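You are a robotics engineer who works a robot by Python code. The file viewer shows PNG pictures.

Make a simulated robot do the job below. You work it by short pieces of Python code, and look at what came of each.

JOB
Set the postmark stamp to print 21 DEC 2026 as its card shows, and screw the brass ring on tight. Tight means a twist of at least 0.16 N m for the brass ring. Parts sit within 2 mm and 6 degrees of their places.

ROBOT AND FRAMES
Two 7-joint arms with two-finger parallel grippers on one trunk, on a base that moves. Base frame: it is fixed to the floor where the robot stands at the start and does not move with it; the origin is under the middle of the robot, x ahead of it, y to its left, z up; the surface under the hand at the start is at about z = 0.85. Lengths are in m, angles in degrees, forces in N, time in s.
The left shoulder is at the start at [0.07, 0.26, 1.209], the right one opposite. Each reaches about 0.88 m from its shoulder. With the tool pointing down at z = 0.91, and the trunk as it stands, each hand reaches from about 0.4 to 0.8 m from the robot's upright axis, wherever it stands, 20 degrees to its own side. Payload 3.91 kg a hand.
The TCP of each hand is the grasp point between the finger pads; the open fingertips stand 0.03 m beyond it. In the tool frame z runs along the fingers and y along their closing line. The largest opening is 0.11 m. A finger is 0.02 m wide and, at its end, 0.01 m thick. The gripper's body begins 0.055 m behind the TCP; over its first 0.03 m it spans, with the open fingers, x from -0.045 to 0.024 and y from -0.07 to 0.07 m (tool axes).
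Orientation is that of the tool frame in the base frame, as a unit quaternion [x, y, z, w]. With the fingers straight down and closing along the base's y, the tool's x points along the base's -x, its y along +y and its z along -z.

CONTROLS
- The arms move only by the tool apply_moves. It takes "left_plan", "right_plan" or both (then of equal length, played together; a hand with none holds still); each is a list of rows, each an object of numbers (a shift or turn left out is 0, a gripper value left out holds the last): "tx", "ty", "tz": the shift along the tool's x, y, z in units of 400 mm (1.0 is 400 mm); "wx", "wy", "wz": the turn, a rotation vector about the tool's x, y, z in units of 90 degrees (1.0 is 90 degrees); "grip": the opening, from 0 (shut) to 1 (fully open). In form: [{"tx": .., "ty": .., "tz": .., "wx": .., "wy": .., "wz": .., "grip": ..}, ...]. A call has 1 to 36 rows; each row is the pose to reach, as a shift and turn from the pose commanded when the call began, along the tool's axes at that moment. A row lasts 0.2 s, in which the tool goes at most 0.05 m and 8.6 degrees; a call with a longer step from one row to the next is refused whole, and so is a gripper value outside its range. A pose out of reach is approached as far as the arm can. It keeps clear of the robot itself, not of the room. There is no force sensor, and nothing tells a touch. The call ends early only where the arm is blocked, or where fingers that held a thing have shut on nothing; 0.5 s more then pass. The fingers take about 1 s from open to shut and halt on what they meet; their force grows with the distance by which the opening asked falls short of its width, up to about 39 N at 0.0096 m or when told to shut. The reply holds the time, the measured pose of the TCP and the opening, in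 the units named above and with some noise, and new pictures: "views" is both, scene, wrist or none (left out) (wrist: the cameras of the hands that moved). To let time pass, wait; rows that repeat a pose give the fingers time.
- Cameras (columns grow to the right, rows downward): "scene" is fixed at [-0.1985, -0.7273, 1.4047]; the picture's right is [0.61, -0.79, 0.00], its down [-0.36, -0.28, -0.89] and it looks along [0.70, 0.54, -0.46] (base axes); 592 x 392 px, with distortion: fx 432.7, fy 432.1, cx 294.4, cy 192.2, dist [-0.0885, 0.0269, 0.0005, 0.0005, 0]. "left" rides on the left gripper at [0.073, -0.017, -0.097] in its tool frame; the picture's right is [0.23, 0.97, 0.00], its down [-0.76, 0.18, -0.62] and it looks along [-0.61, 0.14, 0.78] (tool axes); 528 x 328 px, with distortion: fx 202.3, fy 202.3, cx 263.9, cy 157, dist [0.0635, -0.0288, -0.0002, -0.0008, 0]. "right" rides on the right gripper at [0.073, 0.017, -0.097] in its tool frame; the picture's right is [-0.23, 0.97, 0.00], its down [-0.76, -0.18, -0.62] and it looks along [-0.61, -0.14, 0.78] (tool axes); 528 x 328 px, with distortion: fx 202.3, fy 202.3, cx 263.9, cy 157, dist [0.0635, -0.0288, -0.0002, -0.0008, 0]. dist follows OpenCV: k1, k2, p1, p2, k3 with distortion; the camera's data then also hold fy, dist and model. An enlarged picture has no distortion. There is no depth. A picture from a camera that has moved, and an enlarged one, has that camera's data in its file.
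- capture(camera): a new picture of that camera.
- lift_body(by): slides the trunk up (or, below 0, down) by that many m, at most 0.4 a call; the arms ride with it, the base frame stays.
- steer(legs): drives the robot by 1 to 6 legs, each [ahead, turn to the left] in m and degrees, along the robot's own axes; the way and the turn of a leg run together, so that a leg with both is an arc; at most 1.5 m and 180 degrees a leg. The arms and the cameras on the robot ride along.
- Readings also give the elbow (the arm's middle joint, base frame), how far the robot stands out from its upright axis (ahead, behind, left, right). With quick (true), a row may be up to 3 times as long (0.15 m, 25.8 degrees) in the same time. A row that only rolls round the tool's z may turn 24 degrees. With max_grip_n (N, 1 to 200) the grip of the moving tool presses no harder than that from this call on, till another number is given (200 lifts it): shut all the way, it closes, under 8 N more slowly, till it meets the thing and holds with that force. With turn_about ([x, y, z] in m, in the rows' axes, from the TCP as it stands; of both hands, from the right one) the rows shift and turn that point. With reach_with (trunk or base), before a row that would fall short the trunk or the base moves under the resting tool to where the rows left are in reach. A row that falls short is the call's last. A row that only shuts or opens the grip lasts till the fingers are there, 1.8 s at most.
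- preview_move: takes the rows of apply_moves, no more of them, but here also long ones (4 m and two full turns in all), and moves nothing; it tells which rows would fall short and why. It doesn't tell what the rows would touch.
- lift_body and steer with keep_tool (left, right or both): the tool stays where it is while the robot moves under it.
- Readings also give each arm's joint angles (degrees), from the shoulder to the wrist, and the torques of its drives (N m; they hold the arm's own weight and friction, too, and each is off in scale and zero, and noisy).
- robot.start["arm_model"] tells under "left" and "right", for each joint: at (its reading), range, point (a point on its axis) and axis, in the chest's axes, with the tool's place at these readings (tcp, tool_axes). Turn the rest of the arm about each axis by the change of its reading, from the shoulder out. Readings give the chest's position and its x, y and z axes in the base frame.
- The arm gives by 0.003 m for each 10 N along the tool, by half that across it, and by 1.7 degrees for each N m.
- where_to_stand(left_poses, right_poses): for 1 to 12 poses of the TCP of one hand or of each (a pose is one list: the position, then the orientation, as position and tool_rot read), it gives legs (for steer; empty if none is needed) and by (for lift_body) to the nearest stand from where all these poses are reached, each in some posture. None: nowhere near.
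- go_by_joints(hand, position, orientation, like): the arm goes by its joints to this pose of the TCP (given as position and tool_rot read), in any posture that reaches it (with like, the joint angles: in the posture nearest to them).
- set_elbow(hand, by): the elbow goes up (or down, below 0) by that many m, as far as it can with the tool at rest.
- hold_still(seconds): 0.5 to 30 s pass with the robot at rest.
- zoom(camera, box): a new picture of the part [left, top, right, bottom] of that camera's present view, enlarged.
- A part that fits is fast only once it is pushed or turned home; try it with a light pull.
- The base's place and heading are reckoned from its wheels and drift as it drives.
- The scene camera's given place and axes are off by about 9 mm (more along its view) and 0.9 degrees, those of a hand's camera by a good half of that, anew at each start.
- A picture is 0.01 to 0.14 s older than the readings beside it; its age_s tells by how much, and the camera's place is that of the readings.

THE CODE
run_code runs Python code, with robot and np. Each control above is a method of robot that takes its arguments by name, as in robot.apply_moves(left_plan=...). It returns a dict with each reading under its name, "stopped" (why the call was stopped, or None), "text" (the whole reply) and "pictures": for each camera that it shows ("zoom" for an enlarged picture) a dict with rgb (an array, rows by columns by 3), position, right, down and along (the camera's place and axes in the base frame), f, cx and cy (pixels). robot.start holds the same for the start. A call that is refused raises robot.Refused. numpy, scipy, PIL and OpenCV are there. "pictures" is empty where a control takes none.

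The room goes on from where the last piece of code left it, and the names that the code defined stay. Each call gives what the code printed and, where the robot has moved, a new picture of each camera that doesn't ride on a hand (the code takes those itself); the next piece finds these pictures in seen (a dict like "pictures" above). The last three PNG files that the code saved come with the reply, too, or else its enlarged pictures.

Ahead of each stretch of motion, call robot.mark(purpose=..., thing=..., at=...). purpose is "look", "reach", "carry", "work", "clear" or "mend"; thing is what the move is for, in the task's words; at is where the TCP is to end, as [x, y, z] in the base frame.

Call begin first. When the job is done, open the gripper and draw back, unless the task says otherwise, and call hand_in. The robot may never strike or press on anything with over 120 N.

Request:
begin()

```text
The code runs in /workdir/runs/start0.
t: 0.0
left_position: [0.3133, -0.0494, 1.2084]
left_tool_rot: [-0.001, 1.0, 0.0, -0.001]
left_finger_gap: 0.1101
left_joint angles: [146.1, -3.3, -96.5, 110.8, -54.1, 47.4, -143.1]
left_joint torques: [13.2, 7.86, 4.32, -5.04, -0.01, -0.04, -0.03]
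left_elbow: [0.281, 0.2074, 1.5201]
right_position: [0.4389, -0.4569, 1.2207]
right_tool_rot: [0.0, 1.0, 0.0, 0.0]
right_finger_gap: 0.1102
right_joint angles: [-16.3, 142.0, 19.6, 102.1, -71.0, 46.5, 127.5]
right_joint torques: [17.01, 10.72, 6.09, -5.29, -0.08, 0.15, -0.07]
right_elbow: [0.1852, -0.4851, 1.4941]
trunk travel left (down, up): [-0.719, 0.221]
robot x, y, heading: [-0.0001, 0.0026, 0.0]
stands out: [0.492, 0.284, 0.323, 0.566]
chest position: [-0.0007, 0.0005, 1.2095]
chest axes: [[1.0, 0.0, -0.0001], [0.0, 1.0, 0.0002], [0.0001, -0.0002, 1.0]]
at 0 s; pictures: scene
```

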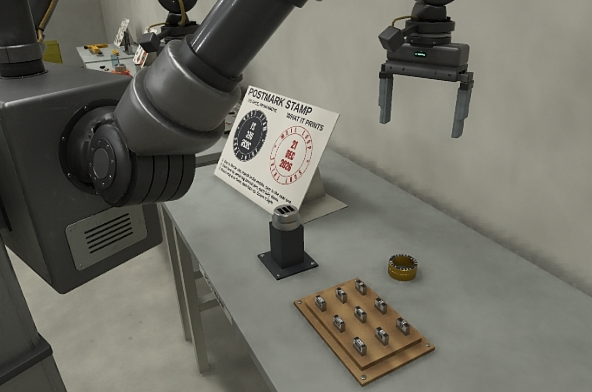

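```python
from PIL import Image
import json
def sv(p,name):
    Image.fromarray(np.asarray(p['rgb']).astype('uint8')).save(name)
r=robot.zoom(camera='scene',box=[205,75,350,225]); sv(r['pictures']['zoom'],'a.png'); print(r['text'])
r=robot.zoom(camera='scene',box=[285,265,440,390]); sv(r['pictures']['zoom'],'b.png')
r=robot.zoom(camera='scene',box=[240,190,340,285]); sv(r['pictures']['zoom'],'c.png')
print(robot.start.keys()); print(robot.start['arm_model'])
print({k:v for k,v in r['pictures']['zoom'].items() if k!='rgb'})
```

```text
2.59 times; it has an f, cx and cy of its own
dict_keys(['stopped', 'text', 't', 'left_position', 'left_tool_rot', 'left_finger_gap', 'left_joint angles', 'left_joint torques', 'left_elbow', 'right_position', 'right_tool_rot', 'right_finger_gap', 'right_joint angles', 'right_joint torques', 'right_elbow', 'trunk travel left (down, up)', 'robot x, y, heading', 'stands out', 'chest position', 'chest axes', 'pictures', 'arm_model'])
{'left': {'at': [146.12, -3.26, -96.46, 110.79, -54.1, 47.43, -143.14], 'range': [[-66.0, 170.0], [-23.0, 147.0], [-147.0, 147.0], [2.0, 144.0], [-84.0, 84.0], [-115.0, 115.0], [-172.0, 172.0]], 'point': [[0.0698, 0.1881, 0.0], [0.0698, 0.2604, 0.0], [0.133, 0.254, 0.0941], [0.2823, 0.2082, 0.3103], [0.2667, -0.015, 0.2411], [0.3124, -0.0492, 0.1886], [0.3124, -0.0492, 0.1336]], 'axis': [[0.0, -1.0, 0.0002], [-0.8303, 0.0001, 0.5573], [-0.5564, 0.0568, -0.829], [0.8286, 0.1122, -0.5484], [-0.5421, 0.4052, -0.7362], [0.599, 0.8008, -0.0003], [0.0006, 0.0, 1.0]], 'slides': [False, False, False, False, False, False, False], 'tcp': [0.3123, -0.0492, -0.0014], 'tool_axes': [[-1.0, -0.0011, 0.0006], [-0.0011, 1.0, 0.0], [-0.0006, 0.0, -1.0]]}, 'right': {'at': [-16.31, 142.03, 19.6, 102.13, -70.97, 46.53, 127.5], 'range':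 [[-66.0, 170.0], [-23.0, 147.0], [-147.0, 147.0], [2.0, 144.0], [-84.0, 84.0], [-115.0, 115.0], [-172.0, 172.0]], 'point': [[0.0698, -0.1875, 0.0001], [0.0698, -0.2599, 0.0001], [0.095, -0.3297, 0.086], [0.1834, -0.4844, 0.2844], [0.4039, -0.4114, 0.2549], [0.4382, -0.456, 0.2016], [0.4382, -0.456, 0.1466]], 'axis': [[0.0, -1.0, 0.0002], [-0.9598, 0.0001, 0.2807], [0.2213, -0.6151, 0.7568], [-0.1592, 0.7428, 0.6503], [0.4186, -0.5458, 0.7259], [0.7934, 0.6087, 0.0002], [0.0003, -0.0001, -1.0]], 'slides': [False, False, False, False, False, False, False], 'tcp': [0.4382, -0.456, 0.0116], 'tool_axes': [[-1.0, 0.0001, -0.0003], [0.0001, 1.0, -0.0001], [0.0003, -0.0001, -1.0]]}}
{'position': array([-0.1985, -0.7273,  1.4047]), 'right': array([ 0.611 , -0.7916,  0.    ]), 'down': array([-0.3621, -0.2795, -0.8893]), 'along': array([ 0.704 ,  0.5433, -0.4574]), 'f': 1776.5, 'cx': 314.2, 'cy': 8.8, 'age_s': 0.094}
at 0 s; pictures: a.png, b.png, c.png
```

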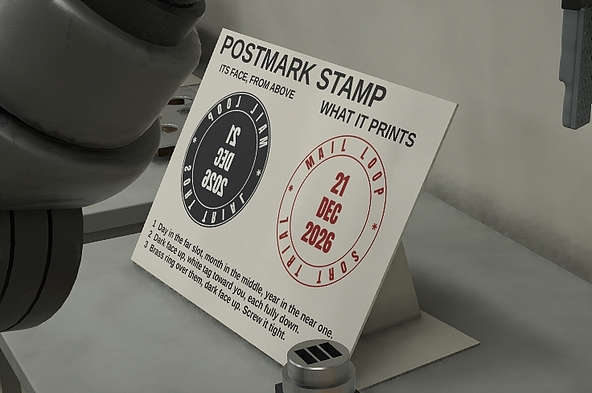

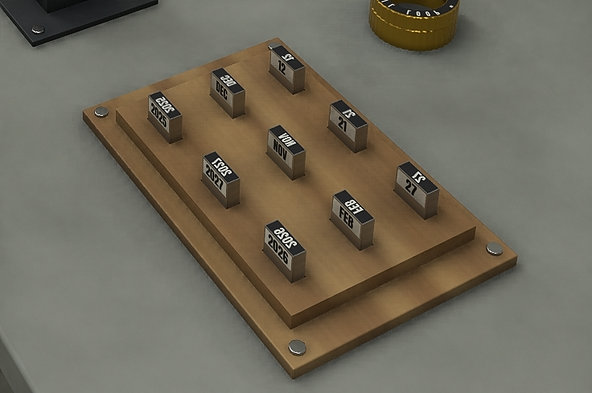

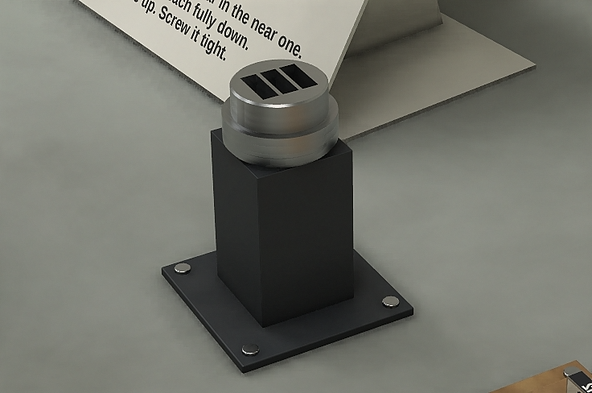

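```python
r=robot.zoom(camera='scene',box=[210,140,300,205]); sv(r['pictures']['zoom'],'a.png'); print(r['text'])
L0=robot.capture(camera='left')['pictures']['left']; sv(L0,'b.png')
R0=robot.capture(camera='right')['pictures']['right']; sv(R0,'c.png')
for p in (L0,R0): print({k:v for k,v in p.items() if k!='rgb'})
```

```text
6.01 times; it has an f, cx and cy of its own
{'position': array([ 0.2399, -0.065 ,  1.3046]), 'right': array([-0.2268,  0.974 ,  0.0018]), 'down': array([0.7626, 0.1765, 0.6224]), 'along': array([ 0.6059,  0.1425, -0.7827]), 'f': 202.3, 'cx': 263.9, 'cy': 157.0, 'fy': 202.3, 'dist': array([ 0.0635, -0.0288, -0.0002, -0.0008,  0.    ]), 'model': 'radial', 'age_s': 0.088}
{'position': array([ 0.3665, -0.4392,  1.317 ]), 'right': array([ 0.2259,  0.9741, -0.001 ]), 'down': array([ 0.7625, -0.1762,  0.6226]), 'along': array([ 0.6062, -0.1414, -0.7826]), 'f': 202.3, 'cx': 263.9, 'cy': 157.0, 'fy': 202.3, 'dist': array([ 0.0635, -0.0288, -0.0002, -0.0008,  0.    ]), 'model': 'radial', 'age_s': 0.077}
at 0 s; pictures: a.png, b.png, c.png
```

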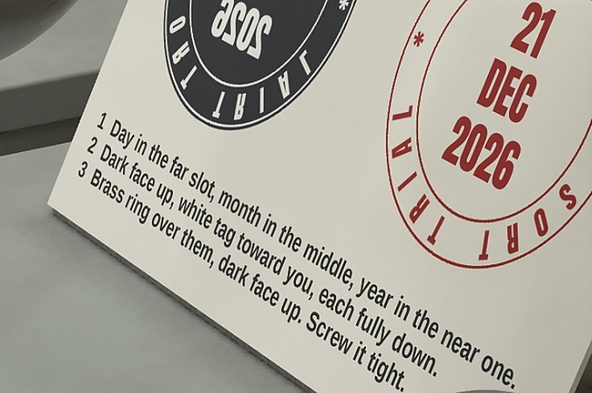

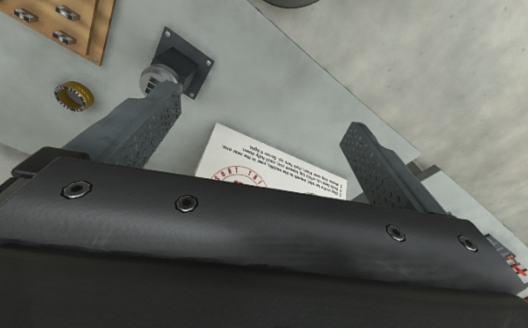

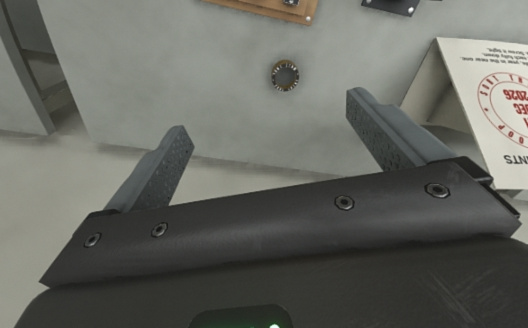

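```python
import cv2
def zoom(cam,box,name=None):
    p=robot.zoom(camera=cam,box=[float(b) for b in box])['pictures']['zoom']
    if name: sv(p,name)
    return p
def ray(p,u,v):
    x=(u-p['cx'])/p['f']; y=(v-p['cy'])/p.get('fy',p['f'])
    if 'dist' in p and p['dist'] is not None:
        K=np.array([[p['f'],0,p['cx']],[0,p.get('fy',p['f']),p['cy']],[0,0,1.]])
        x,y=cv2.undistortPoints(np.array([[[u,v]]],float),K,np.array(p['dist'],float))[0,0]
    d=x*np.array(p['right'])+y*np.array(p['down'])+np.array(p['along'])
    return np.array(p['position'],float),d/np.linalg.norm(d)
def onz(p,u,v,z):
    o,d=ray(p,u,v); return o+d*(z-o[2])/d[2]
def proj(p,X):
    X=np.array(X,float)-p['position']
    x=X@p['right']/(X@p['along']); y=X@p['down']/(X@p['along'])
    if 'dist' in p and p['dist'] is not None:
        k1,k2,p1,p2,k3=p['dist']; r2=x*x+y*y; s=1+k1*r2+k2*r2**2+k3*r2**3
        x,y=x*s+2*p1*x*y+p2*(r2+2*x*x), y*s+p1*(r2+2*y*y)+2*p2*x*y
    return np.array([p['cx']+p['f']*x,p['cy']+p.get('fy',p['f'])*y]).T
def tri(rays):
    A=np.zeros((3,3));b=np.zeros(3)
    for o,d in rays:
        M=np.eye(3)-np.outer(d,d);A+=M;b+=M@o
    X=np.linalg.solve(A,b)
    return X,[np.linalg.norm(np.cross(X-o,d)) for o,d in rays]
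Zst=zoom('scene',[265,195,310,240],'a.png')
Zring=zoom('scene',[375,245,430,290],'b.png')
Ztr=zoom('scene',[310,275,415,360],'c.png')
for p in (Zst,Zring,Ztr): print(p['rgb'].shape,{k:v for k,v in p.items() if k!='rgb'})
```

```text
(393, 592, 3) {'position': array([-0.1985, -0.7273,  1.4047]), 'right': array([ 0.611 , -0.7916,  0.    ]), 'down': array([-0.3621, -0.2795, -0.8893]), 'along': array([ 0.704 ,  0.5433, -0.4574]), 'f': 3766.0, 'cx': 356.2, 'cy': -24.4, 'age_s': 0.094}
(393, 592, 3) {'position': array([-0.1985, -0.7273,  1.4047]), 'right': array([ 0.611 , -0.7916,  0.    ]), 'down': array([-0.3621, -0.2795, -0.8893]), 'along': array([ 0.704 ,  0.5433, -0.4574]), 'f': 3687.5, 'cx': -633.8, 'cy': -452.1, 'age_s': 0.094}
(393, 592, 3) {'position': array([-0.1985, -0.7273,  1.4047]), 'right': array([ 0.611 , -0.7916,  0.    ]), 'down': array([-0.3621, -0.2795, -0.8893]), 'along': array([ 0.704 ,  0.5433, -0.4574]), 'f': 1929.6, 'cx': -12.8, 'cy': -370.8, 'age_s': 0.094}
at 0 s; pictures: a.png, b.png, c.png
```

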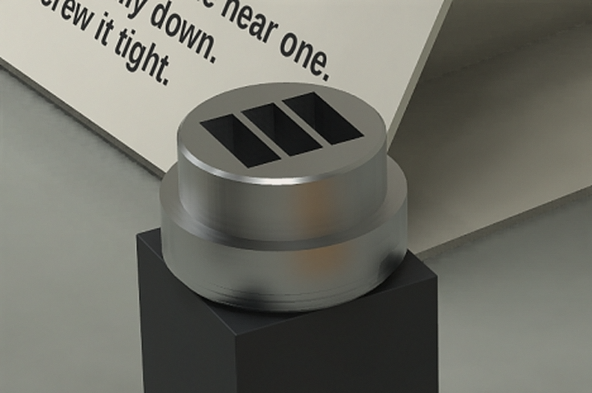

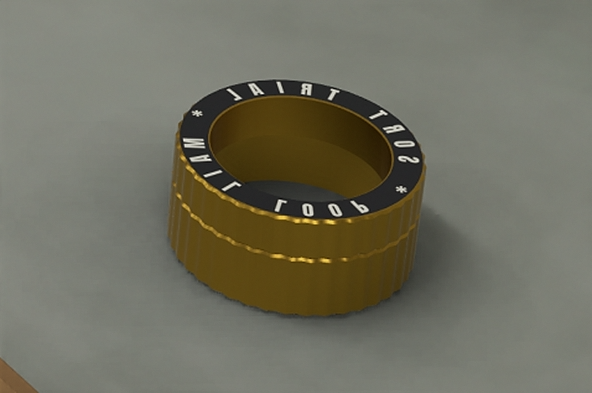

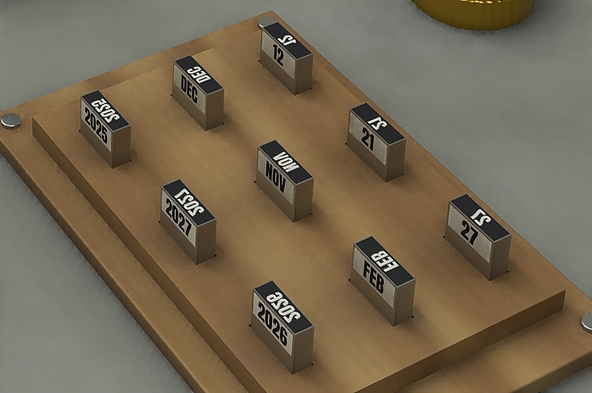

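```python
ZL1=zoom('left',[0,0,130,120],'a.png')
ZL2=zoom('left',[125,20,225,110],'b.png')
ZR1=zoom('right',[190,0,430,110],'c.png')
for p in (ZL1,ZL2,ZR1): print(p['rgb'].shape,{k:v for k,v in p.items() if k!='rgb'})
```

```text
(328, 528, 3) {'position': array([ 0.2399, -0.065 ,  1.3046]), 'right': array([-0.2268,  0.974 ,  0.0018]), 'down': array([0.7626, 0.1765, 0.6224]), 'along': array([ 0.6059,  0.1425, -0.7827]), 'f': 544.0, 'cx': 769.8, 'cy': 424.3, 'age_s': 0.088}
(328, 528, 3) {'position': array([ 0.2399, -0.065 ,  1.3046]), 'right': array([-0.2268,  0.974 ,  0.0018]), 'down': array([0.7626, 0.1765, 0.6224]), 'along': array([ 0.6059,  0.1425, -0.7827]), 'f': 755.1, 'cx': 587.2, 'cy': 499.3, 'age_s': 0.088}
(328, 528, 3) {'position': array([ 0.3665, -0.4392,  1.317 ]), 'right': array([ 0.2259,  0.9741, -0.001 ]), 'down': array([ 0.7625, -0.1762,  0.6226]), 'along': array([ 0.6062, -0.1414, -0.7826]), 'f': 455.2, 'cx': 164.3, 'cy': 387.2, 'age_s': 0.077}
at 0 s; pictures: a.png, b.png, c.png
```

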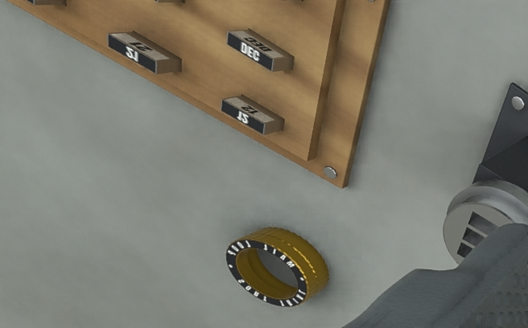

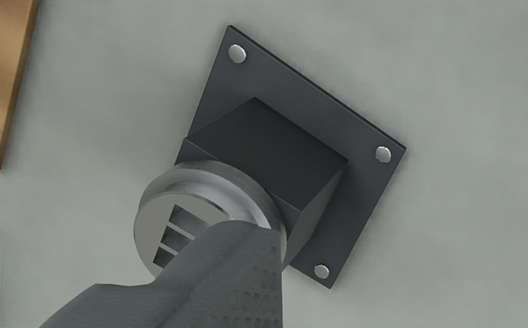

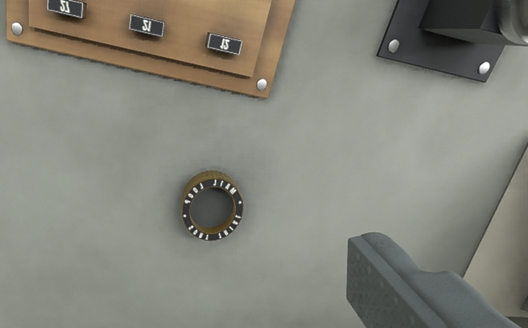

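```python
Zb=zoom('scene',[285,265,440,390]); Zc=zoom('scene',[240,190,340,285])
obs={
 'tr_FL':[(Ztr,265,24),(ZL1,331,172),(ZR1,262,84.5)],
 'tr_FR':[(Zb,494,248),(ZR1,17,28.5)],
 'st_NR':[(Zc,250.5,349),(ZL2,237,53)],
 'st_NL':[(Zc,182,268),(ZL2,384,154.5)],
 'st_FR':[(Zc,391,301),(ZR1,393.5,46)],
 'st_FL':[(ZL2,322,272),(ZR1,485,68)],
 'ring':[(Zring,301,149),(ZL1,266,273),(ZR1,213,210)],
 's21':[(Ztr,377,124),(ZL1,131,54),(ZR1,146,25.5)],
 's12':[(Ztr,287,41),(ZL1,242.5,118),(ZR1,224,44.5)],
 's27':[(Ztr,480,218),(ZR1,66,7)],
 'sDEC':[(Ztr,198,75),(ZL1,249,52)],
}
for k,v in obs.items():
    X,e=tri([ray(*o) for o in v]); print(k,X.round(4),np.round(e,4))
for n,(u,v) in dict(a=(199,122),b=(248,168),c=(365,136),d=(314,92),cen=(282,130)).items():
    print(n,[onz(Zst,u,v,z).round(4) for z in (0.94,0.95,0.96)])
print(tri([ray(Zst,248,168),ray(ZL2,176,204)]))
```

```text
tr_FL [ 0.4312 -0.3811  0.8381] [0.0176 0.0019 0.0167]
tr_FR [ 0.3477 -0.5728  0.8406] [0.0157 0.0157]
st_NR [ 0.3579 -0.2446  0.8226] [0.0104 0.0104]
st_NL [ 0.3955 -0.1629  0.8166] [0.0111 0.0111]
st_FR [ 0.4287 -0.2739  0.8402] [0.0182 0.0182]
st_FL [ 0.4543 -0.1833  0.8495] [0.0006 0.0006]
ring [ 0.5226 -0.4417  0.8564] [0.0167 0.0015 0.0177]
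s21 [ 0.3687 -0.4689  0.8688] [0.0164 0.0015 0.0163]
s12 [ 0.3942 -0.4121  0.8677] [0.017  0.0016 0.0166]
s27 [ 0.3457 -0.5247  0.8671] [0.0161 0.0161]
sDEC [ 0.3563 -0.4046  0.8609] [0.007 0.007]
a [array([ 0.4291, -0.1932,  0.94  ]), array([ 0.4156, -0.2047,  0.95  ]), array([ 0.4021, -0.2162,  0.96  ])]
b [array([ 0.4188, -0.2174,  0.94  ]), array([ 0.4055, -0.2284,  0.95  ]), array([ 0.3922, -0.2393,  0.96  ])]
c [array([ 0.4489, -0.2304,  0.94  ]), array([ 0.435 , -0.2411,  0.95  ]), array([ 0.421 , -0.2518,  0.96  ])]
d [array([ 0.4589, -0.2064,  0.94  ]), array([ 0.4448, -0.2176,  0.95  ]), array([ 0.4306, -0.2288,  0.96  ])]
cen [array([ 0.4386, -0.2122,  0.94  ]), array([ 0.4249, -0.2233,  0.95  ]), array([ 0.4112, -0.2344,  0.96  ])]
(array([ 0.39629614, -0.22813554,  0.94899981]), [np.float64(0.00744495419838978), np.float64(0.007444954198389791)])
at 0 s; pictures: 014_zoom.png, 015_zoom.png
```

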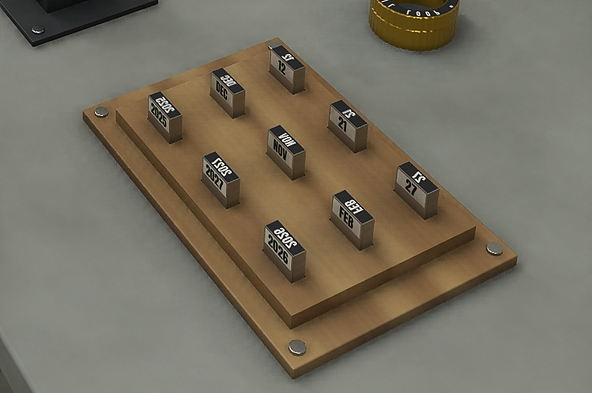

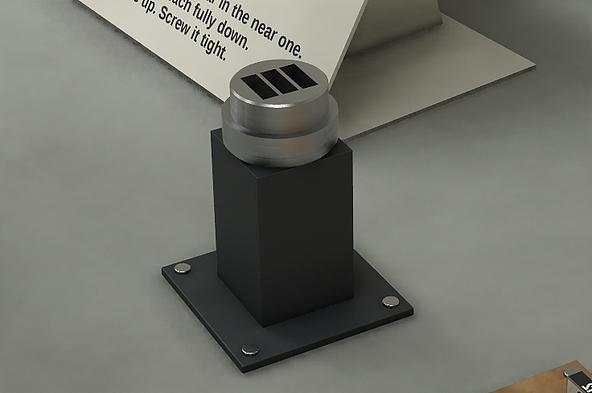

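```python
F0a=zoom('right',[120,115,220,215],'a.png')
F0b=zoom('right',[330,80,430,180],'b.png')
Zcard=zoom('scene',[222,100,275,165],'c.png')
for p in (F0a,F0b): print({k:v for k,v in p.items() if k!='rgb'})
from scipy.spatial.transform import Rotation as Rot
r=robot.capture(camera='right'); print(r.keys()); print(r['text'])
P=np.array(robot.start['right_position']); R=Rot.from_quat(robot.start['right_tool_rot']).as_matrix()
for p,s in ((F0a,-1),(F0b,1)):
    for x in (-0.01,0.01):
        print(s,x,proj(p,P+R@[x,s*0.055,0.03]),proj(p,P+R@[x,s*0.055,0.0]))
```

```text
{'position': array([ 0.3665, -0.4392,  1.317 ]), 'right': array([ 0.2259,  0.9741, -0.001 ]), 'down': array([ 0.7625, -0.1762,  0.6226]), 'along': array([ 0.6062, -0.1414, -0.7826]), 'f': 669.4, 'cx': 568.1, 'cy': 137.9, 'age_s': 0.077}
{'position': array([ 0.3665, -0.4392,  1.317 ]), 'right': array([ 0.2259,  0.9741, -0.001 ]), 'down': array([ 0.7625, -0.1762,  0.6226]), 'along': array([ 0.6062, -0.1414, -0.7826]), 'f': 672.4, 'cx': -113.3, 'cy': 252.3, 'age_s': 0.077}
dict_keys(['stopped', 'text', 'taken', 'pictures'])
taken
-1 -0.01 [348.95486558 125.29816618] [310.86223722 215.32496469]
-1 0.01 [310.29340301  54.78981421] [261.10887128 140.24946741]
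1 -0.01 [144.72862001 147.46336832] [195.0266176  231.58237263]
1 0.01 [145.416894    59.74971244] [201.5153863  134.23648069]
at 0 s; pictures: a.png, b.png, c.png
```

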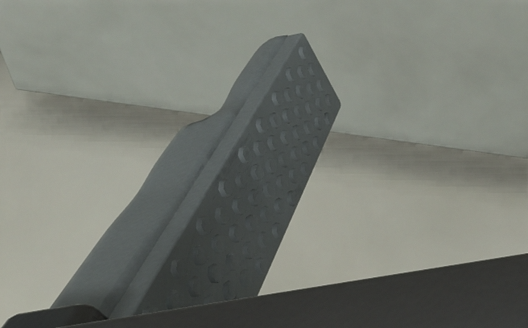

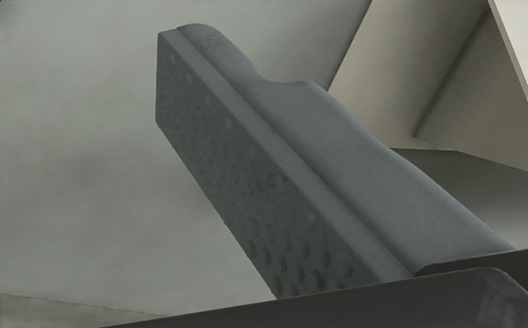

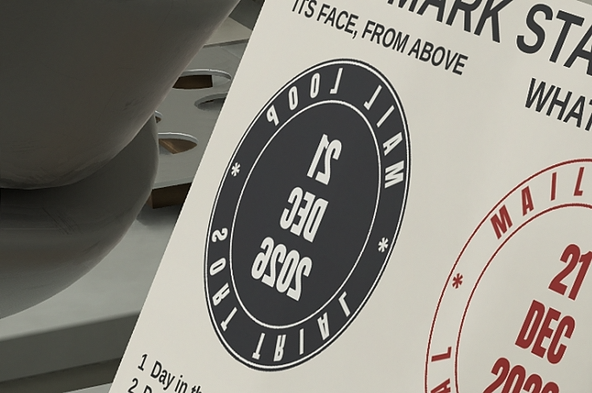

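```python
from PIL import ImageDraw
def grid(p,box=None,scale=1,step=20,gain=1.0,marks=None):
    im=np.asarray(p['rgb']).astype(float)
    im=np.clip(im*gain,0,255).astype('uint8')
    if box is None: box=[0,0,im.shape[1],im.shape[0]]
    x0,y0,x1,y1=[int(b) for b in box]
    I=Image.fromarray(im).crop((x0,y0,x1,y1)).resize(((x1-x0)*scale,(y1-y0)*scale),Image.BICUBIC)
    d=ImageDraw.Draw(I)
    if step:
        for x in range((x0//step+1)*step,x1,step):
            X=(x-x0+.5)*scale; d.line([X,0,X,6],fill=(255,255,0)); d.text((X+2,6),str(x),fill=(255,255,0))
            for y in range((y0//step+1)*step,y1,step):
                Y=(y-y0+.5)*scale; d.ellipse([X-1,Y-1,X+1,Y+1],fill=(255,255,0))
        for y in range((y0//step+1)*step,y1,step):
            Y=(y-y0+.5)*scale; d.line([0,Y,6,Y],fill=(255,255,0)); d.text((8,Y-4),str(y),fill=(255,255,0))
    if marks is not None:
        for u,v in marks:
            X=(u-x0+.5)*scale;Y=(v-y0+.5)*scale
            d.line([X-4,Y,X+4,Y],fill=(255,0,0)); d.line([X,Y-4,X,Y+4],fill=(255,0,0))
    return I
def tile(ims,cols,name):
    w=max(i.width for i in ims);h=max(i.height for i in ims);rows=(len(ims)+cols-1)//cols
    T=Image.new('RGB',(w*cols,h*rows))
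    for k,i in enumerate(ims): T.paste(i,((k%cols)*w,(k//cols)*h))
    T.save(name)
F1a=zoom('right',[135,118,223,172]); F1b=zoom('right',[325,82,413,136])
for p in (F1a,F1b): print({k:v for k,v in p.items() if k!='rgb'})
tile([grid(F1a,[180,0,400,328],3,gain=1.5),grid(F1b,[100,0,400,328],3,gain=1.5)],2,'a.png')
```

```text
{'position': array([ 0.3665, -0.4392,  1.317 ]), 'right': array([ 0.2259,  0.9741, -0.001 ]), 'down': array([ 0.7625, -0.1762,  0.6226]), 'along': array([ 0.6062, -0.1414, -0.7826]), 'f': 1235.6, 'cx': 773.3, 'cy': 237.1, 'age_s': 0.077}
{'position': array([ 0.3665, -0.4392,  1.317 ]), 'right': array([ 0.2259,  0.9741, -0.001 ]), 'down': array([ 0.7625, -0.1762,  0.6226]), 'along': array([ 0.6062, -0.1414, -0.7826]), 'f': 1239.6, 'cx': -367.4, 'cy': 454.0, 'age_s': 0.077}
at 0 s; pictures: a.png
```

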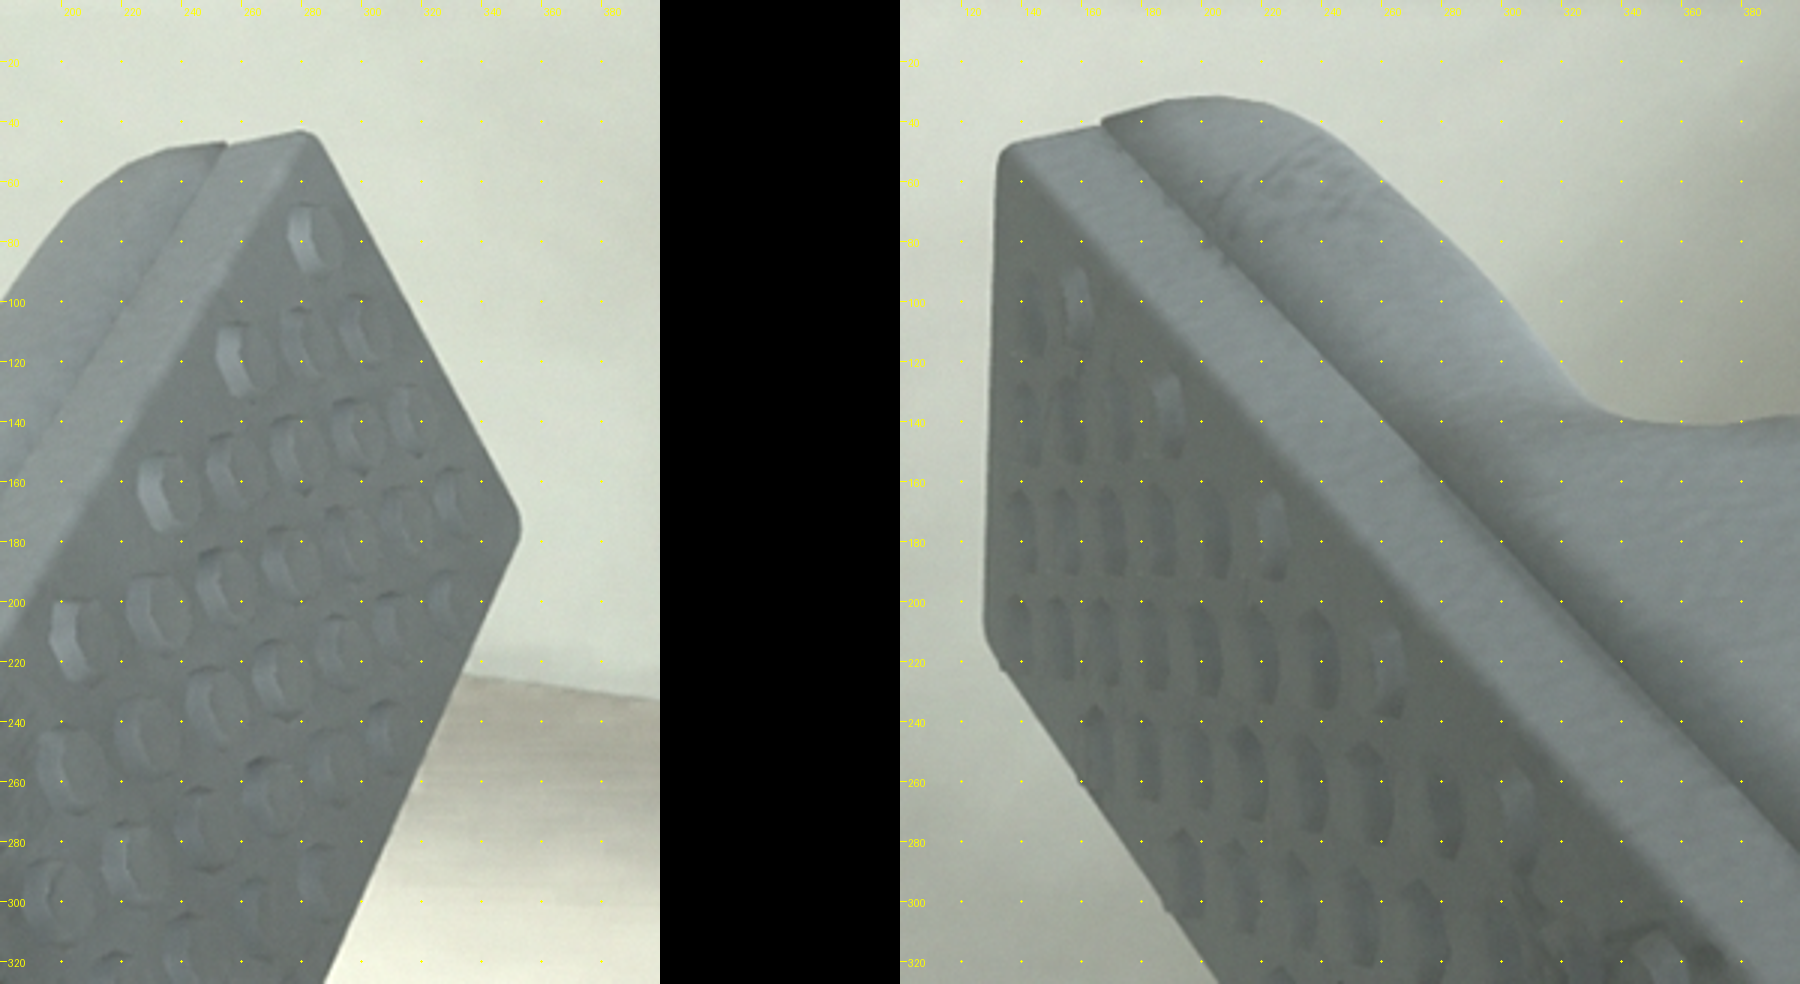

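```python
from scipy.optimize import least_squares
def camR(p):
    M=np.array([p['right'],p['down'],p['along']]).T
    U,_,V=np.linalg.svd(M); return U@V
# nominal mount
Rm=R.T@camR(R0); tm=R.T@(np.array(R0['position'])-P)
print(Rm.T.round(4),tm)
def pc(p,Xc): return np.array([p['cx']+p['f']*Xc[...,0]/Xc[...,2],p['cy']+p['f']*Xc[...,1]/Xc[...,2]]).T
def mount(c): return Rot.from_rotvec(c[:3]).as_matrix()@Rm, tm+c[3:6]
fobs=[(F1a,-0.055,1,283.5,42),(F1a,-0.055,-1,354.5,175),(F1b,0.055,1,132.5,48.5),(F1b,0.055,-1,126.5,213)]
flin=[(F1a,-0.055,1,180,213),(F1a,-0.055,-1,287,327),(F1b,0.055,1,384,327),(F1b,0.055,-1,205,327),(F0a,-0.055,-1,257.5,295),(F0b,0.055,-1,277,299)]
def fres(c,w,tp):
    Rc,tc=mount(c); out=[]
    for p,y,s,u,v in fobs:
        out+=list(pc(p,Rc.T@(np.array([s*w,y,0.03])-tc))-[u,v])
    for p,y,s,u,v in flin:
        a=pc(p,Rc.T@(np.array([s*w,y,0.03])-tc)); b=pc(p,Rc.T@(np.array([s*(w+tp*0.03),y,0.0])-tc))
        d=(b-a)/np.linalg.norm(b-a); e=np.array([u,v])-a; out.append(d[0]*e[1]-d[1]*e[0])
    return np.array(out)
def f(x): return np.r_[fres(x[:6],x[6],x[7]),x[:3]/0.01,x[3:6]/0.005,(x[6]-0.01)/0.001,x[7]/0.05]
s=least_squares(f,np.r_[np.zeros(6),0.01,0],x_scale=0.01); print(np.degrees(s.x[:3]),s.x[3:],s.fun.round(1))
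print(np.sqrt(np.diag(np.linalg.inv(s.jac.T@s.jac))))
CAL=s.x[:6].copy()

def Rdown(yaw): return Rot.from_euler('z',yaw,degrees=True).as_matrix()@np.diag([-1.,1,-1])
cmd={'P':P.copy(),'R':Rdown(0),'g':1.0}
def mkrows(poses):
    rows=[]
    for Pp,Rr,g in poses:
        t=cmd['R'].T@(np.array(Pp)-cmd['P'])/0.4
        w=Rot.from_matrix(cmd['R'].T@Rr).as_rotvec()/(np.pi/2)
        row=dict(tx=float(t[0]),ty=float(t[1]),tz=float(t[2]),wx=float(w[0]),wy=float(w[1]),wz=float(w[2]))
        if g is not None: row['grip']=float(g)
        rows.append(row)
    return rows
for tgt in ([0.369,-0.469,0.9],[0.356,-0.39,0.9],[0.262,-0.49,0.9],[0.41,-0.21,0.98],[0.52,-0.44,0.885]):
    print(tgt,robot.preview_move(right_plan=mkrows([(np.array(tgt)+[0,0,0.1],Rdown(-23.5),None),(tgt,Rdown(-23.5),None)]))['text'])
```

```text
[[-0.2259  0.9741  0.001 ]
 [-0.7625 -0.1762 -0.6225]
 [-0.6063 -0.1414  0.7826]] [ 0.0724  0.0177 -0.0963]
[-0.67714893  0.04486096 -0.56350527] [-0.0062077  -0.0040895   0.00093676  0.00957532  0.00205532] [ 0.1 -0.1 -0.2  0.  -0.6  0.1  0.6 -0.  -0.6  0.7 -0.4  0.5  0.1  0.2
 -1.2  0.1 -1.  -1.2 -0.8  0.2 -0.4  0. ]
[1.91305186e-03 2.42537055e-03 1.69332759e-03 2.71041069e-04
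 3.61379913e-04 2.40613936e-04 5.90475908e-05 2.20520629e-03]
[0.369, -0.469, 0.9] every row is in reach
[0.356, -0.39, 0.9] right hand would fall short: row 1, 2 (row 1: joint 7 at its end (1 is at the shoulder); short by 0.057 m and 6.0 degrees; the last pose is in reach with the trunk moved by -0.1 m; with reach_with the robot looks for a place from which the rows are in reach)
[0.262, -0.49, 0.9] every row is in reach
[0.41, -0.21, 0.98] right hand would fall short: row 1, 2 (row 1: joint 7 at its end (1 is at the shoulder); short by 0.137 m and 11.0 degrees; another posture of the arm reaches the last pose; with reach_with the robot looks for a place from which the rows are in reach)
[0.52, -0.44, 0.885] every row is in reach
at 0 s; pictures: scene
```

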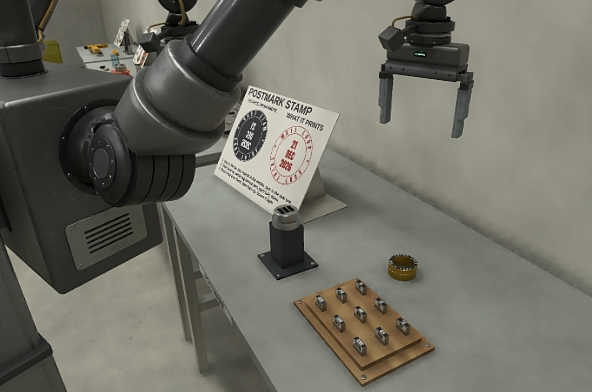

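```python
def path(P0,y0,P1,y1,n): return [(np.array(P0)+(np.array(P1)-P0)*k/n,Rdown(y0+(y1-y0)*k/n),None) for k in range(1,n+1)]
Y=156.5
pl=path(P,0,[0.369,-0.469,1.0],Y,6)
for t in ([0.369,-0.469,0.89],[0.369,-0.469,1.0],[0.41,-0.21,1.04],[0.41,-0.21,0.98],[0.41,-0.21,1.04],[0.356,-0.39,1.0],[0.356,-0.39,0.89],[0.356,-0.39,1.0],[0.41,-0.21,1.04],[0.262,-0.49,1.0],[0.262,-0.49,0.89],[0.262,-0.49,1.0],[0.41,-0.21,1.04],[0.52,-0.44,1.0],[0.52,-0.44,0.87]):
    pl.append((t,Rdown(Y),None))
print(robot.preview_move(right_plan=mkrows(pl))['text'])
# card corners from the two hand cameras
print('card near right', tri([ray(L0,217,123),ray(R0,437,38)]))
S0=robot.start['pictures']['scene']
print({k:v for k,v in S0.items() if k!='rgb'})
for z in (1.0,1.03,1.06,1.09): print(z,onz(S0,340,114,z),onz(S0,249,86,z))
print(onz(R0,437,38,0.84),onz(L0,346,178,0.84),onz(S0,348,206,0.84),onz(S0,214,175,0.84))
for k in ('tr_FL','ring','s21','s12'): print(k,tri([ray(*o) for o in obs[k][1:]]))
```

```text
right hand would fall short: row 10, 16, 19 (row 10: joint 1, 2 at its end (1 is at the shoulder); short by 0.041 m and 0.0 degrees; another posture of the arm reaches the last pose; with reach_with the robot looks for a place from which the rows are in reach)
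card near right (array([ 0.51479036, -0.12250619,  0.84613354]), [np.float64(0.0005607071275400465), np.float64(0.0005607071275401345)])
{'position': array([-0.1985, -0.7273,  1.4047]), 'right': array([ 0.611 , -0.7916,  0.    ]), 'down': array([-0.3621, -0.2795, -0.8893]), 'along': array([ 0.704 ,  0.5433, -0.4574]), 'f': 432.7, 'cx': 294.4, 'cy': 192.2, 'fy': 432.1, 'dist': array([-0.0885,  0.0269,  0.0005,  0.0005,  0.    ]), 'model': 'radial', 'age_s': 0.094}
1.0 [ 0.94312138 -0.02906079  1.        ] [1.04461798 0.45964527 1.        ]
1.03 [ 0.85849414 -0.08082056  1.03      ] [0.95246691 0.37165822 1.03      ]
1.06 [ 0.77386691 -0.13258032  1.06      ] [0.86031584 0.28367118 1.06      ]
1.09 [ 0.68923968 -0.18434008  1.09      ] [0.76816476 0.19568413 1.09      ]
[ 0.51727988 -0.11803624  0.84      ] [0.62373077 0.2924633  0.84      ] [ 0.69441176 -0.220304    0.84      ] [0.61072794 0.21248488 0.84      ]
tr_FL (array([ 0.42270774, -0.36820712,  0.8557117 ]), [np.float64(0.0007281177529877673), np.float64(0.0007281177529876168)])
ring (array([ 0.50942824, -0.42576654,  0.87741208]), [np.float64(0.00010698021463648932), np.float64(0.00010698021463641426)])
s21 (array([ 0.36286557, -0.45310814,  0.88608951]), [np.float64(0.0007155844918127245), np.float64(0.0007155844918126559)])
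s12 (array([ 0.38722715, -0.39829059,  0.88456976]), [np.float64(0.0006519932972766481), np.float64(0.0006519932972765289)])
at 0 s; pictures: scene
```

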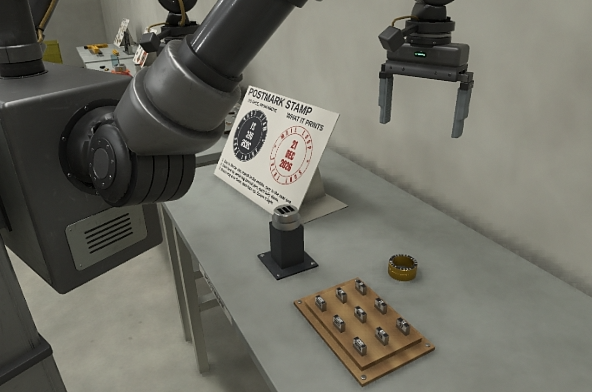

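```python
AM=robot.start['arm_model']['right']
q_at=np.array(AM['at']); rng=np.array(AM['range']); pts=np.array(AM['point']); axs=np.array(AM['axis']); axs/=np.linalg.norm(axs,axis=1)[:,None]
def rodr(a,t):
    K=np.array([[0,-a[2],a[1]],[a[2],0,-a[0]],[-a[1],a[0],0]]); return np.eye(3)+np.sin(t)*K+(1-np.cos(t))*K@K
def fk(q):
    Rr=np.eye(3);t=np.zeros(3);Ps=[];As=[]
    for i in range(7):
        Ps.append(Rr@pts[i]+t);As.append(Rr@axs[i])
        Ri=rodr(axs[i],np.radians(q[i]-q_at[i])); t=Rr@(pts[i]-Ri@pts[i])+t; Rr=Rr@Ri
    p=Rr@np.array(AM['tcp'])+t; Ps=np.array(Ps);As=np.array(As)
    J=np.vstack([np.cross(As,p-Ps).T,As.T])
    return p,Rr@np.array(AM['tool_axes']).T,J,Ps
def ik(p,Rt,q,it=60,center=0.0):
    q=np.array(q,float)
    for k in range(it):
        pp,RR,J,_=fk(q); e=np.r_[p-pp,Rot.from_matrix(Rt@RR.T).as_rotvec()]
        Ji=J.T@np.linalg.inv(J@J.T+1e-5*np.eye(6)); dq=Ji@e
        if center and k<it-8:
            m1=q-rng[:,0];m2=rng[:,1]-q
            g=np.exp(-np.clip(m1,-20,None)/15)-np.exp(-np.clip(m2,-20,None)/15); dq+=center*(np.eye(7)-Ji@J)@g
        dq*=min(1,0.3/ (np.abs(dq).max()+1e-9)); q+=np.degrees(dq)
    return q,np.linalg.norm(e)
def marg(q): return np.minimum(q-rng[:,0],rng[:,1]-q)
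keys=dict(s21up=[0.363,-0.453,1.0],s21=[0.363,-0.453,0.9],stup=[0.40,-0.21,1.04],st=[0.40,-0.21,0.985],dec=[0.345,-0.38,0.9],y=[0.255,-0.47,0.9],yup=[0.255,-0.47,1.0],ring=[0.51,-0.426,0.885])
for dz,dx,hd in [(0,0,0),(-0.1,0,0),(-0.2,0,0),(-0.3,0,0),(0,0,-23.5),(-0.15,0,-23.5)]:
    print('dz',dz,'dx',dx,'hd',hd); q=q_at.copy(); q[6]-=150
    Rb=Rot.from_euler('z',hd,degrees=True).as_matrix()
    for k,v in keys.items():
        q,e=ik(Rb.T@(np.array(v)-[dx,0,1.2095+dz]),Rb.T@Rdown(Y),q,center=0.3)
        print('  ',k,q.round(0),round(e,4),marg(q).min().round(0),(Rb@fk(q)[3][3]+[dx,0,1.2095+dz]).round(2))
Q=list(Rot.from_matrix(Rdown(Y)).as_quat())
print(robot.where_to_stand(right_poses=[list(v)+[float(x) for x in Q] for v in keys.values()])['text'])
```

```text
dz 0 dx 0 hd 0
   s21up [-27. 125.  10. 130. -54.  11. -12.] 0.0 14.0 [ 0.2  -0.57  1.39]
   s21 [-47. 124.  12. 126. -45.  -3. -14.] 0.0 18.0 [ 0.25 -0.57  1.33]
   stup [-52. 151.  58. 134. -60.  16.  33.] 0.0 -4.0 [ 0.35 -0.42  1.41]
   st [-59. 153.  55. 133. -57.   7.  33.] 0.0 -6.0 [ 0.38 -0.41  1.37]
   dec [-55. 132.  20. 136. -44. -10.   2.] 0.0 8.0 [ 0.3  -0.53  1.34]
   y [-25. 114. -14. 140. -46. -13. -20.] 0.0 4.0 [ 0.16 -0.61  1.33]
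   yup [ -2. 124. -20. 145. -50.   4. -16.] 0.0 -1.0 [ 0.11 -0.58  1.41]
   ring [-64. 140.  24.  99. -40.  13. -13.] 0.0 2.0 [ 0.35 -0.49  1.32]
dz -0.1 dx 0 hd 0
   s21up [-12. 130.  10. 128. -60.  27. -13.] 0.0 16.0 [ 0.15 -0.55  1.35]
   s21 [-27. 125.  10. 130. -54.  11. -12.] 0.0 14.0 [ 0.2  -0.57  1.29]
   stup [-39. 149.  62. 129. -63.  34.  29.] 0.0 -2.0 [ 0.29 -0.43  1.37]
   st [-46. 150.  61. 132. -61.  24.  32.] 0.0 -3.0 [ 0.33 -0.43  1.34]
   dec [-35. 130.  22. 141. -54.   6.   6.] 0.0 3.0 [ 0.24 -0.54  1.3 ]
   y [ -2. 124. -20. 145. -50.   4. -16.] 0.0 -1.0 [ 0.11 -0.58  1.31]
   yup [ 14. 131. -12. 143. -60.  26. -16.] 0.0 1.0 [ 0.04 -0.55  1.35]
   ring [-51. 138.  28. 102. -52.  20. -15.] 0.0 9.0 [ 0.31 -0.5   1.27]
dz -0.2 dx 0 hd 0
   s21up [ -3. 138.  12. 120. -67.  43. -21.] 0.0 9.0 [ 0.12 -0.51  1.29]
   s21 [-12. 130.  10. 128. -60.  27. -13.] 0.0 16.0 [ 0.15 -0.55  1.25]
   stup [-26. 152.  61. 118. -67.  50.  20.] 0.0 -5.0 [ 0.24 -0.41  1.31]
   st [-33. 150.  62. 125. -65.  41.  26.] 0.0 -3.0 [ 0.27 -0.43  1.29]
   dec [-17. 132.  25. 139. -60.  26.   5.] 0.0 5.0 [ 0.17 -0.53  1.25]
   y [ 14. 131. -12. 143. -60.  26. -16.] 0.0 1.0 [ 0.04 -0.55  1.25]
   yup [ 20. 137.  -3. 134. -69.  46. -23.] 0.0 10.0 [ 0.   -0.52  1.28]
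   ring [-40. 140.  29. 100. -61.  31. -18.] 0.0 7.0 [ 0.28 -0.49  1.22]
dz -0.3 dx 0 hd 0
   s21up [ -0. 149.  11. 105. -75.  58. -36.] 0.0 -2.0 [ 0.1  -0.45  1.24]
   s21 [ -3. 138.  12. 120. -67.  43. -21.] 0.0 9.0 [ 0.12 -0.51  1.19]
   stup [-15. 161.  51. 102. -75.  66.  -0.] 0.0 -14.0 [ 0.18 -0.36  1.26]
   st [-21. 155.  58. 112. -70.  57.  12.] 0.0 -8.0 [ 0.21 -0.4   1.23]
   dec [ -5. 137.  27. 130. -66.  45.  -2.] 0.0 10.0 [ 0.12 -0.51  1.19]
   y [ 20. 137.  -3. 134. -69.  46. -23.] 0.0 10.0 [ 0.   -0.52  1.18]
   yup [ 19. 149.   1. 119. -78.  60. -41.] 0.0 -2.0 [-0.   -0.46  1.23]
   ring [-31. 146.  27.  93. -67.  44. -26.] 0.0 1.0 [ 0.26 -0.46  1.17]
dz 0 dx 0 hd -23.5
   s21up [-58. 150.  47. 109. -58.  18. -17.] 0.0 -3.0 [ 0.16 -0.54  1.37]
   s21 [-69. 152.  41. 106. -49.   9. -17.] 0.0 -5.0 [ 0.2  -0.54  1.31]
   stup [-61. 176.  70. 108. -65.  22.  14.] 0.0 -29.0 [ 0.27 -0.4   1.38]
   st [-67. 177.  67. 108. -62.  15.  14.] 0.0 -30.0 [ 0.29 -0.4   1.35]
   dec [-70. 157.  48. 115. -52.   3.  -4.] 0.0 -10.0 [ 0.22 -0.52  1.31]
   y [-62. 142.  31. 124. -45.  -2. -16.] 0.0 4.0 [ 0.13 -0.58  1.33]
   yup [-48. 139.  37. 128. -55.  11. -14.] 0.0 8.0 [ 0.08 -0.58  1.39]
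   ring [-79. 172.  44.  67. -52.  26. -26.] 0.0 -25.0 [ 0.29 -0.45  1.26]
dz -0.15 dx 0 hd -23.5
   s21up [-42. 152.  50. 103. -68.  37. -23.] 0.0 -5.0 [ 0.12 -0.51  1.3 ]
   s21 [-52. 149.  49. 108. -61.  24. -18.] 0.0 -2.0 [ 0.15 -0.54  1.25]
   stup [-43. 175.  71. 100. -67.  44.   6.] 0.0 -28.0 [ 0.2  -0.37  1.33]
   st [-50. 175.  73. 104. -66.  35.  10.] 0.0 -28.0 [ 0.23 -0.39  1.3 ]
   dec [-54. 153.  57. 118. -62.  21.  -3.] 0.0 -6.0 [ 0.17 -0.52  1.25]
   y [-41. 138.  39. 128. -58.  19. -14.] 0.0 9.0 [ 0.06 -0.57  1.27]
   yup [-28. 140.  41. 123. -64.  35. -19.] 0.0 7.0 [ 0.02 -0.54  1.32]
   ring [-65. 170.  51.  69. -66.  35. -32.] 0.0 -23.0 [ 0.27 -0.44  1.2 ]
legs: []
by: 0.0
at 0 s; pictures: scene
```

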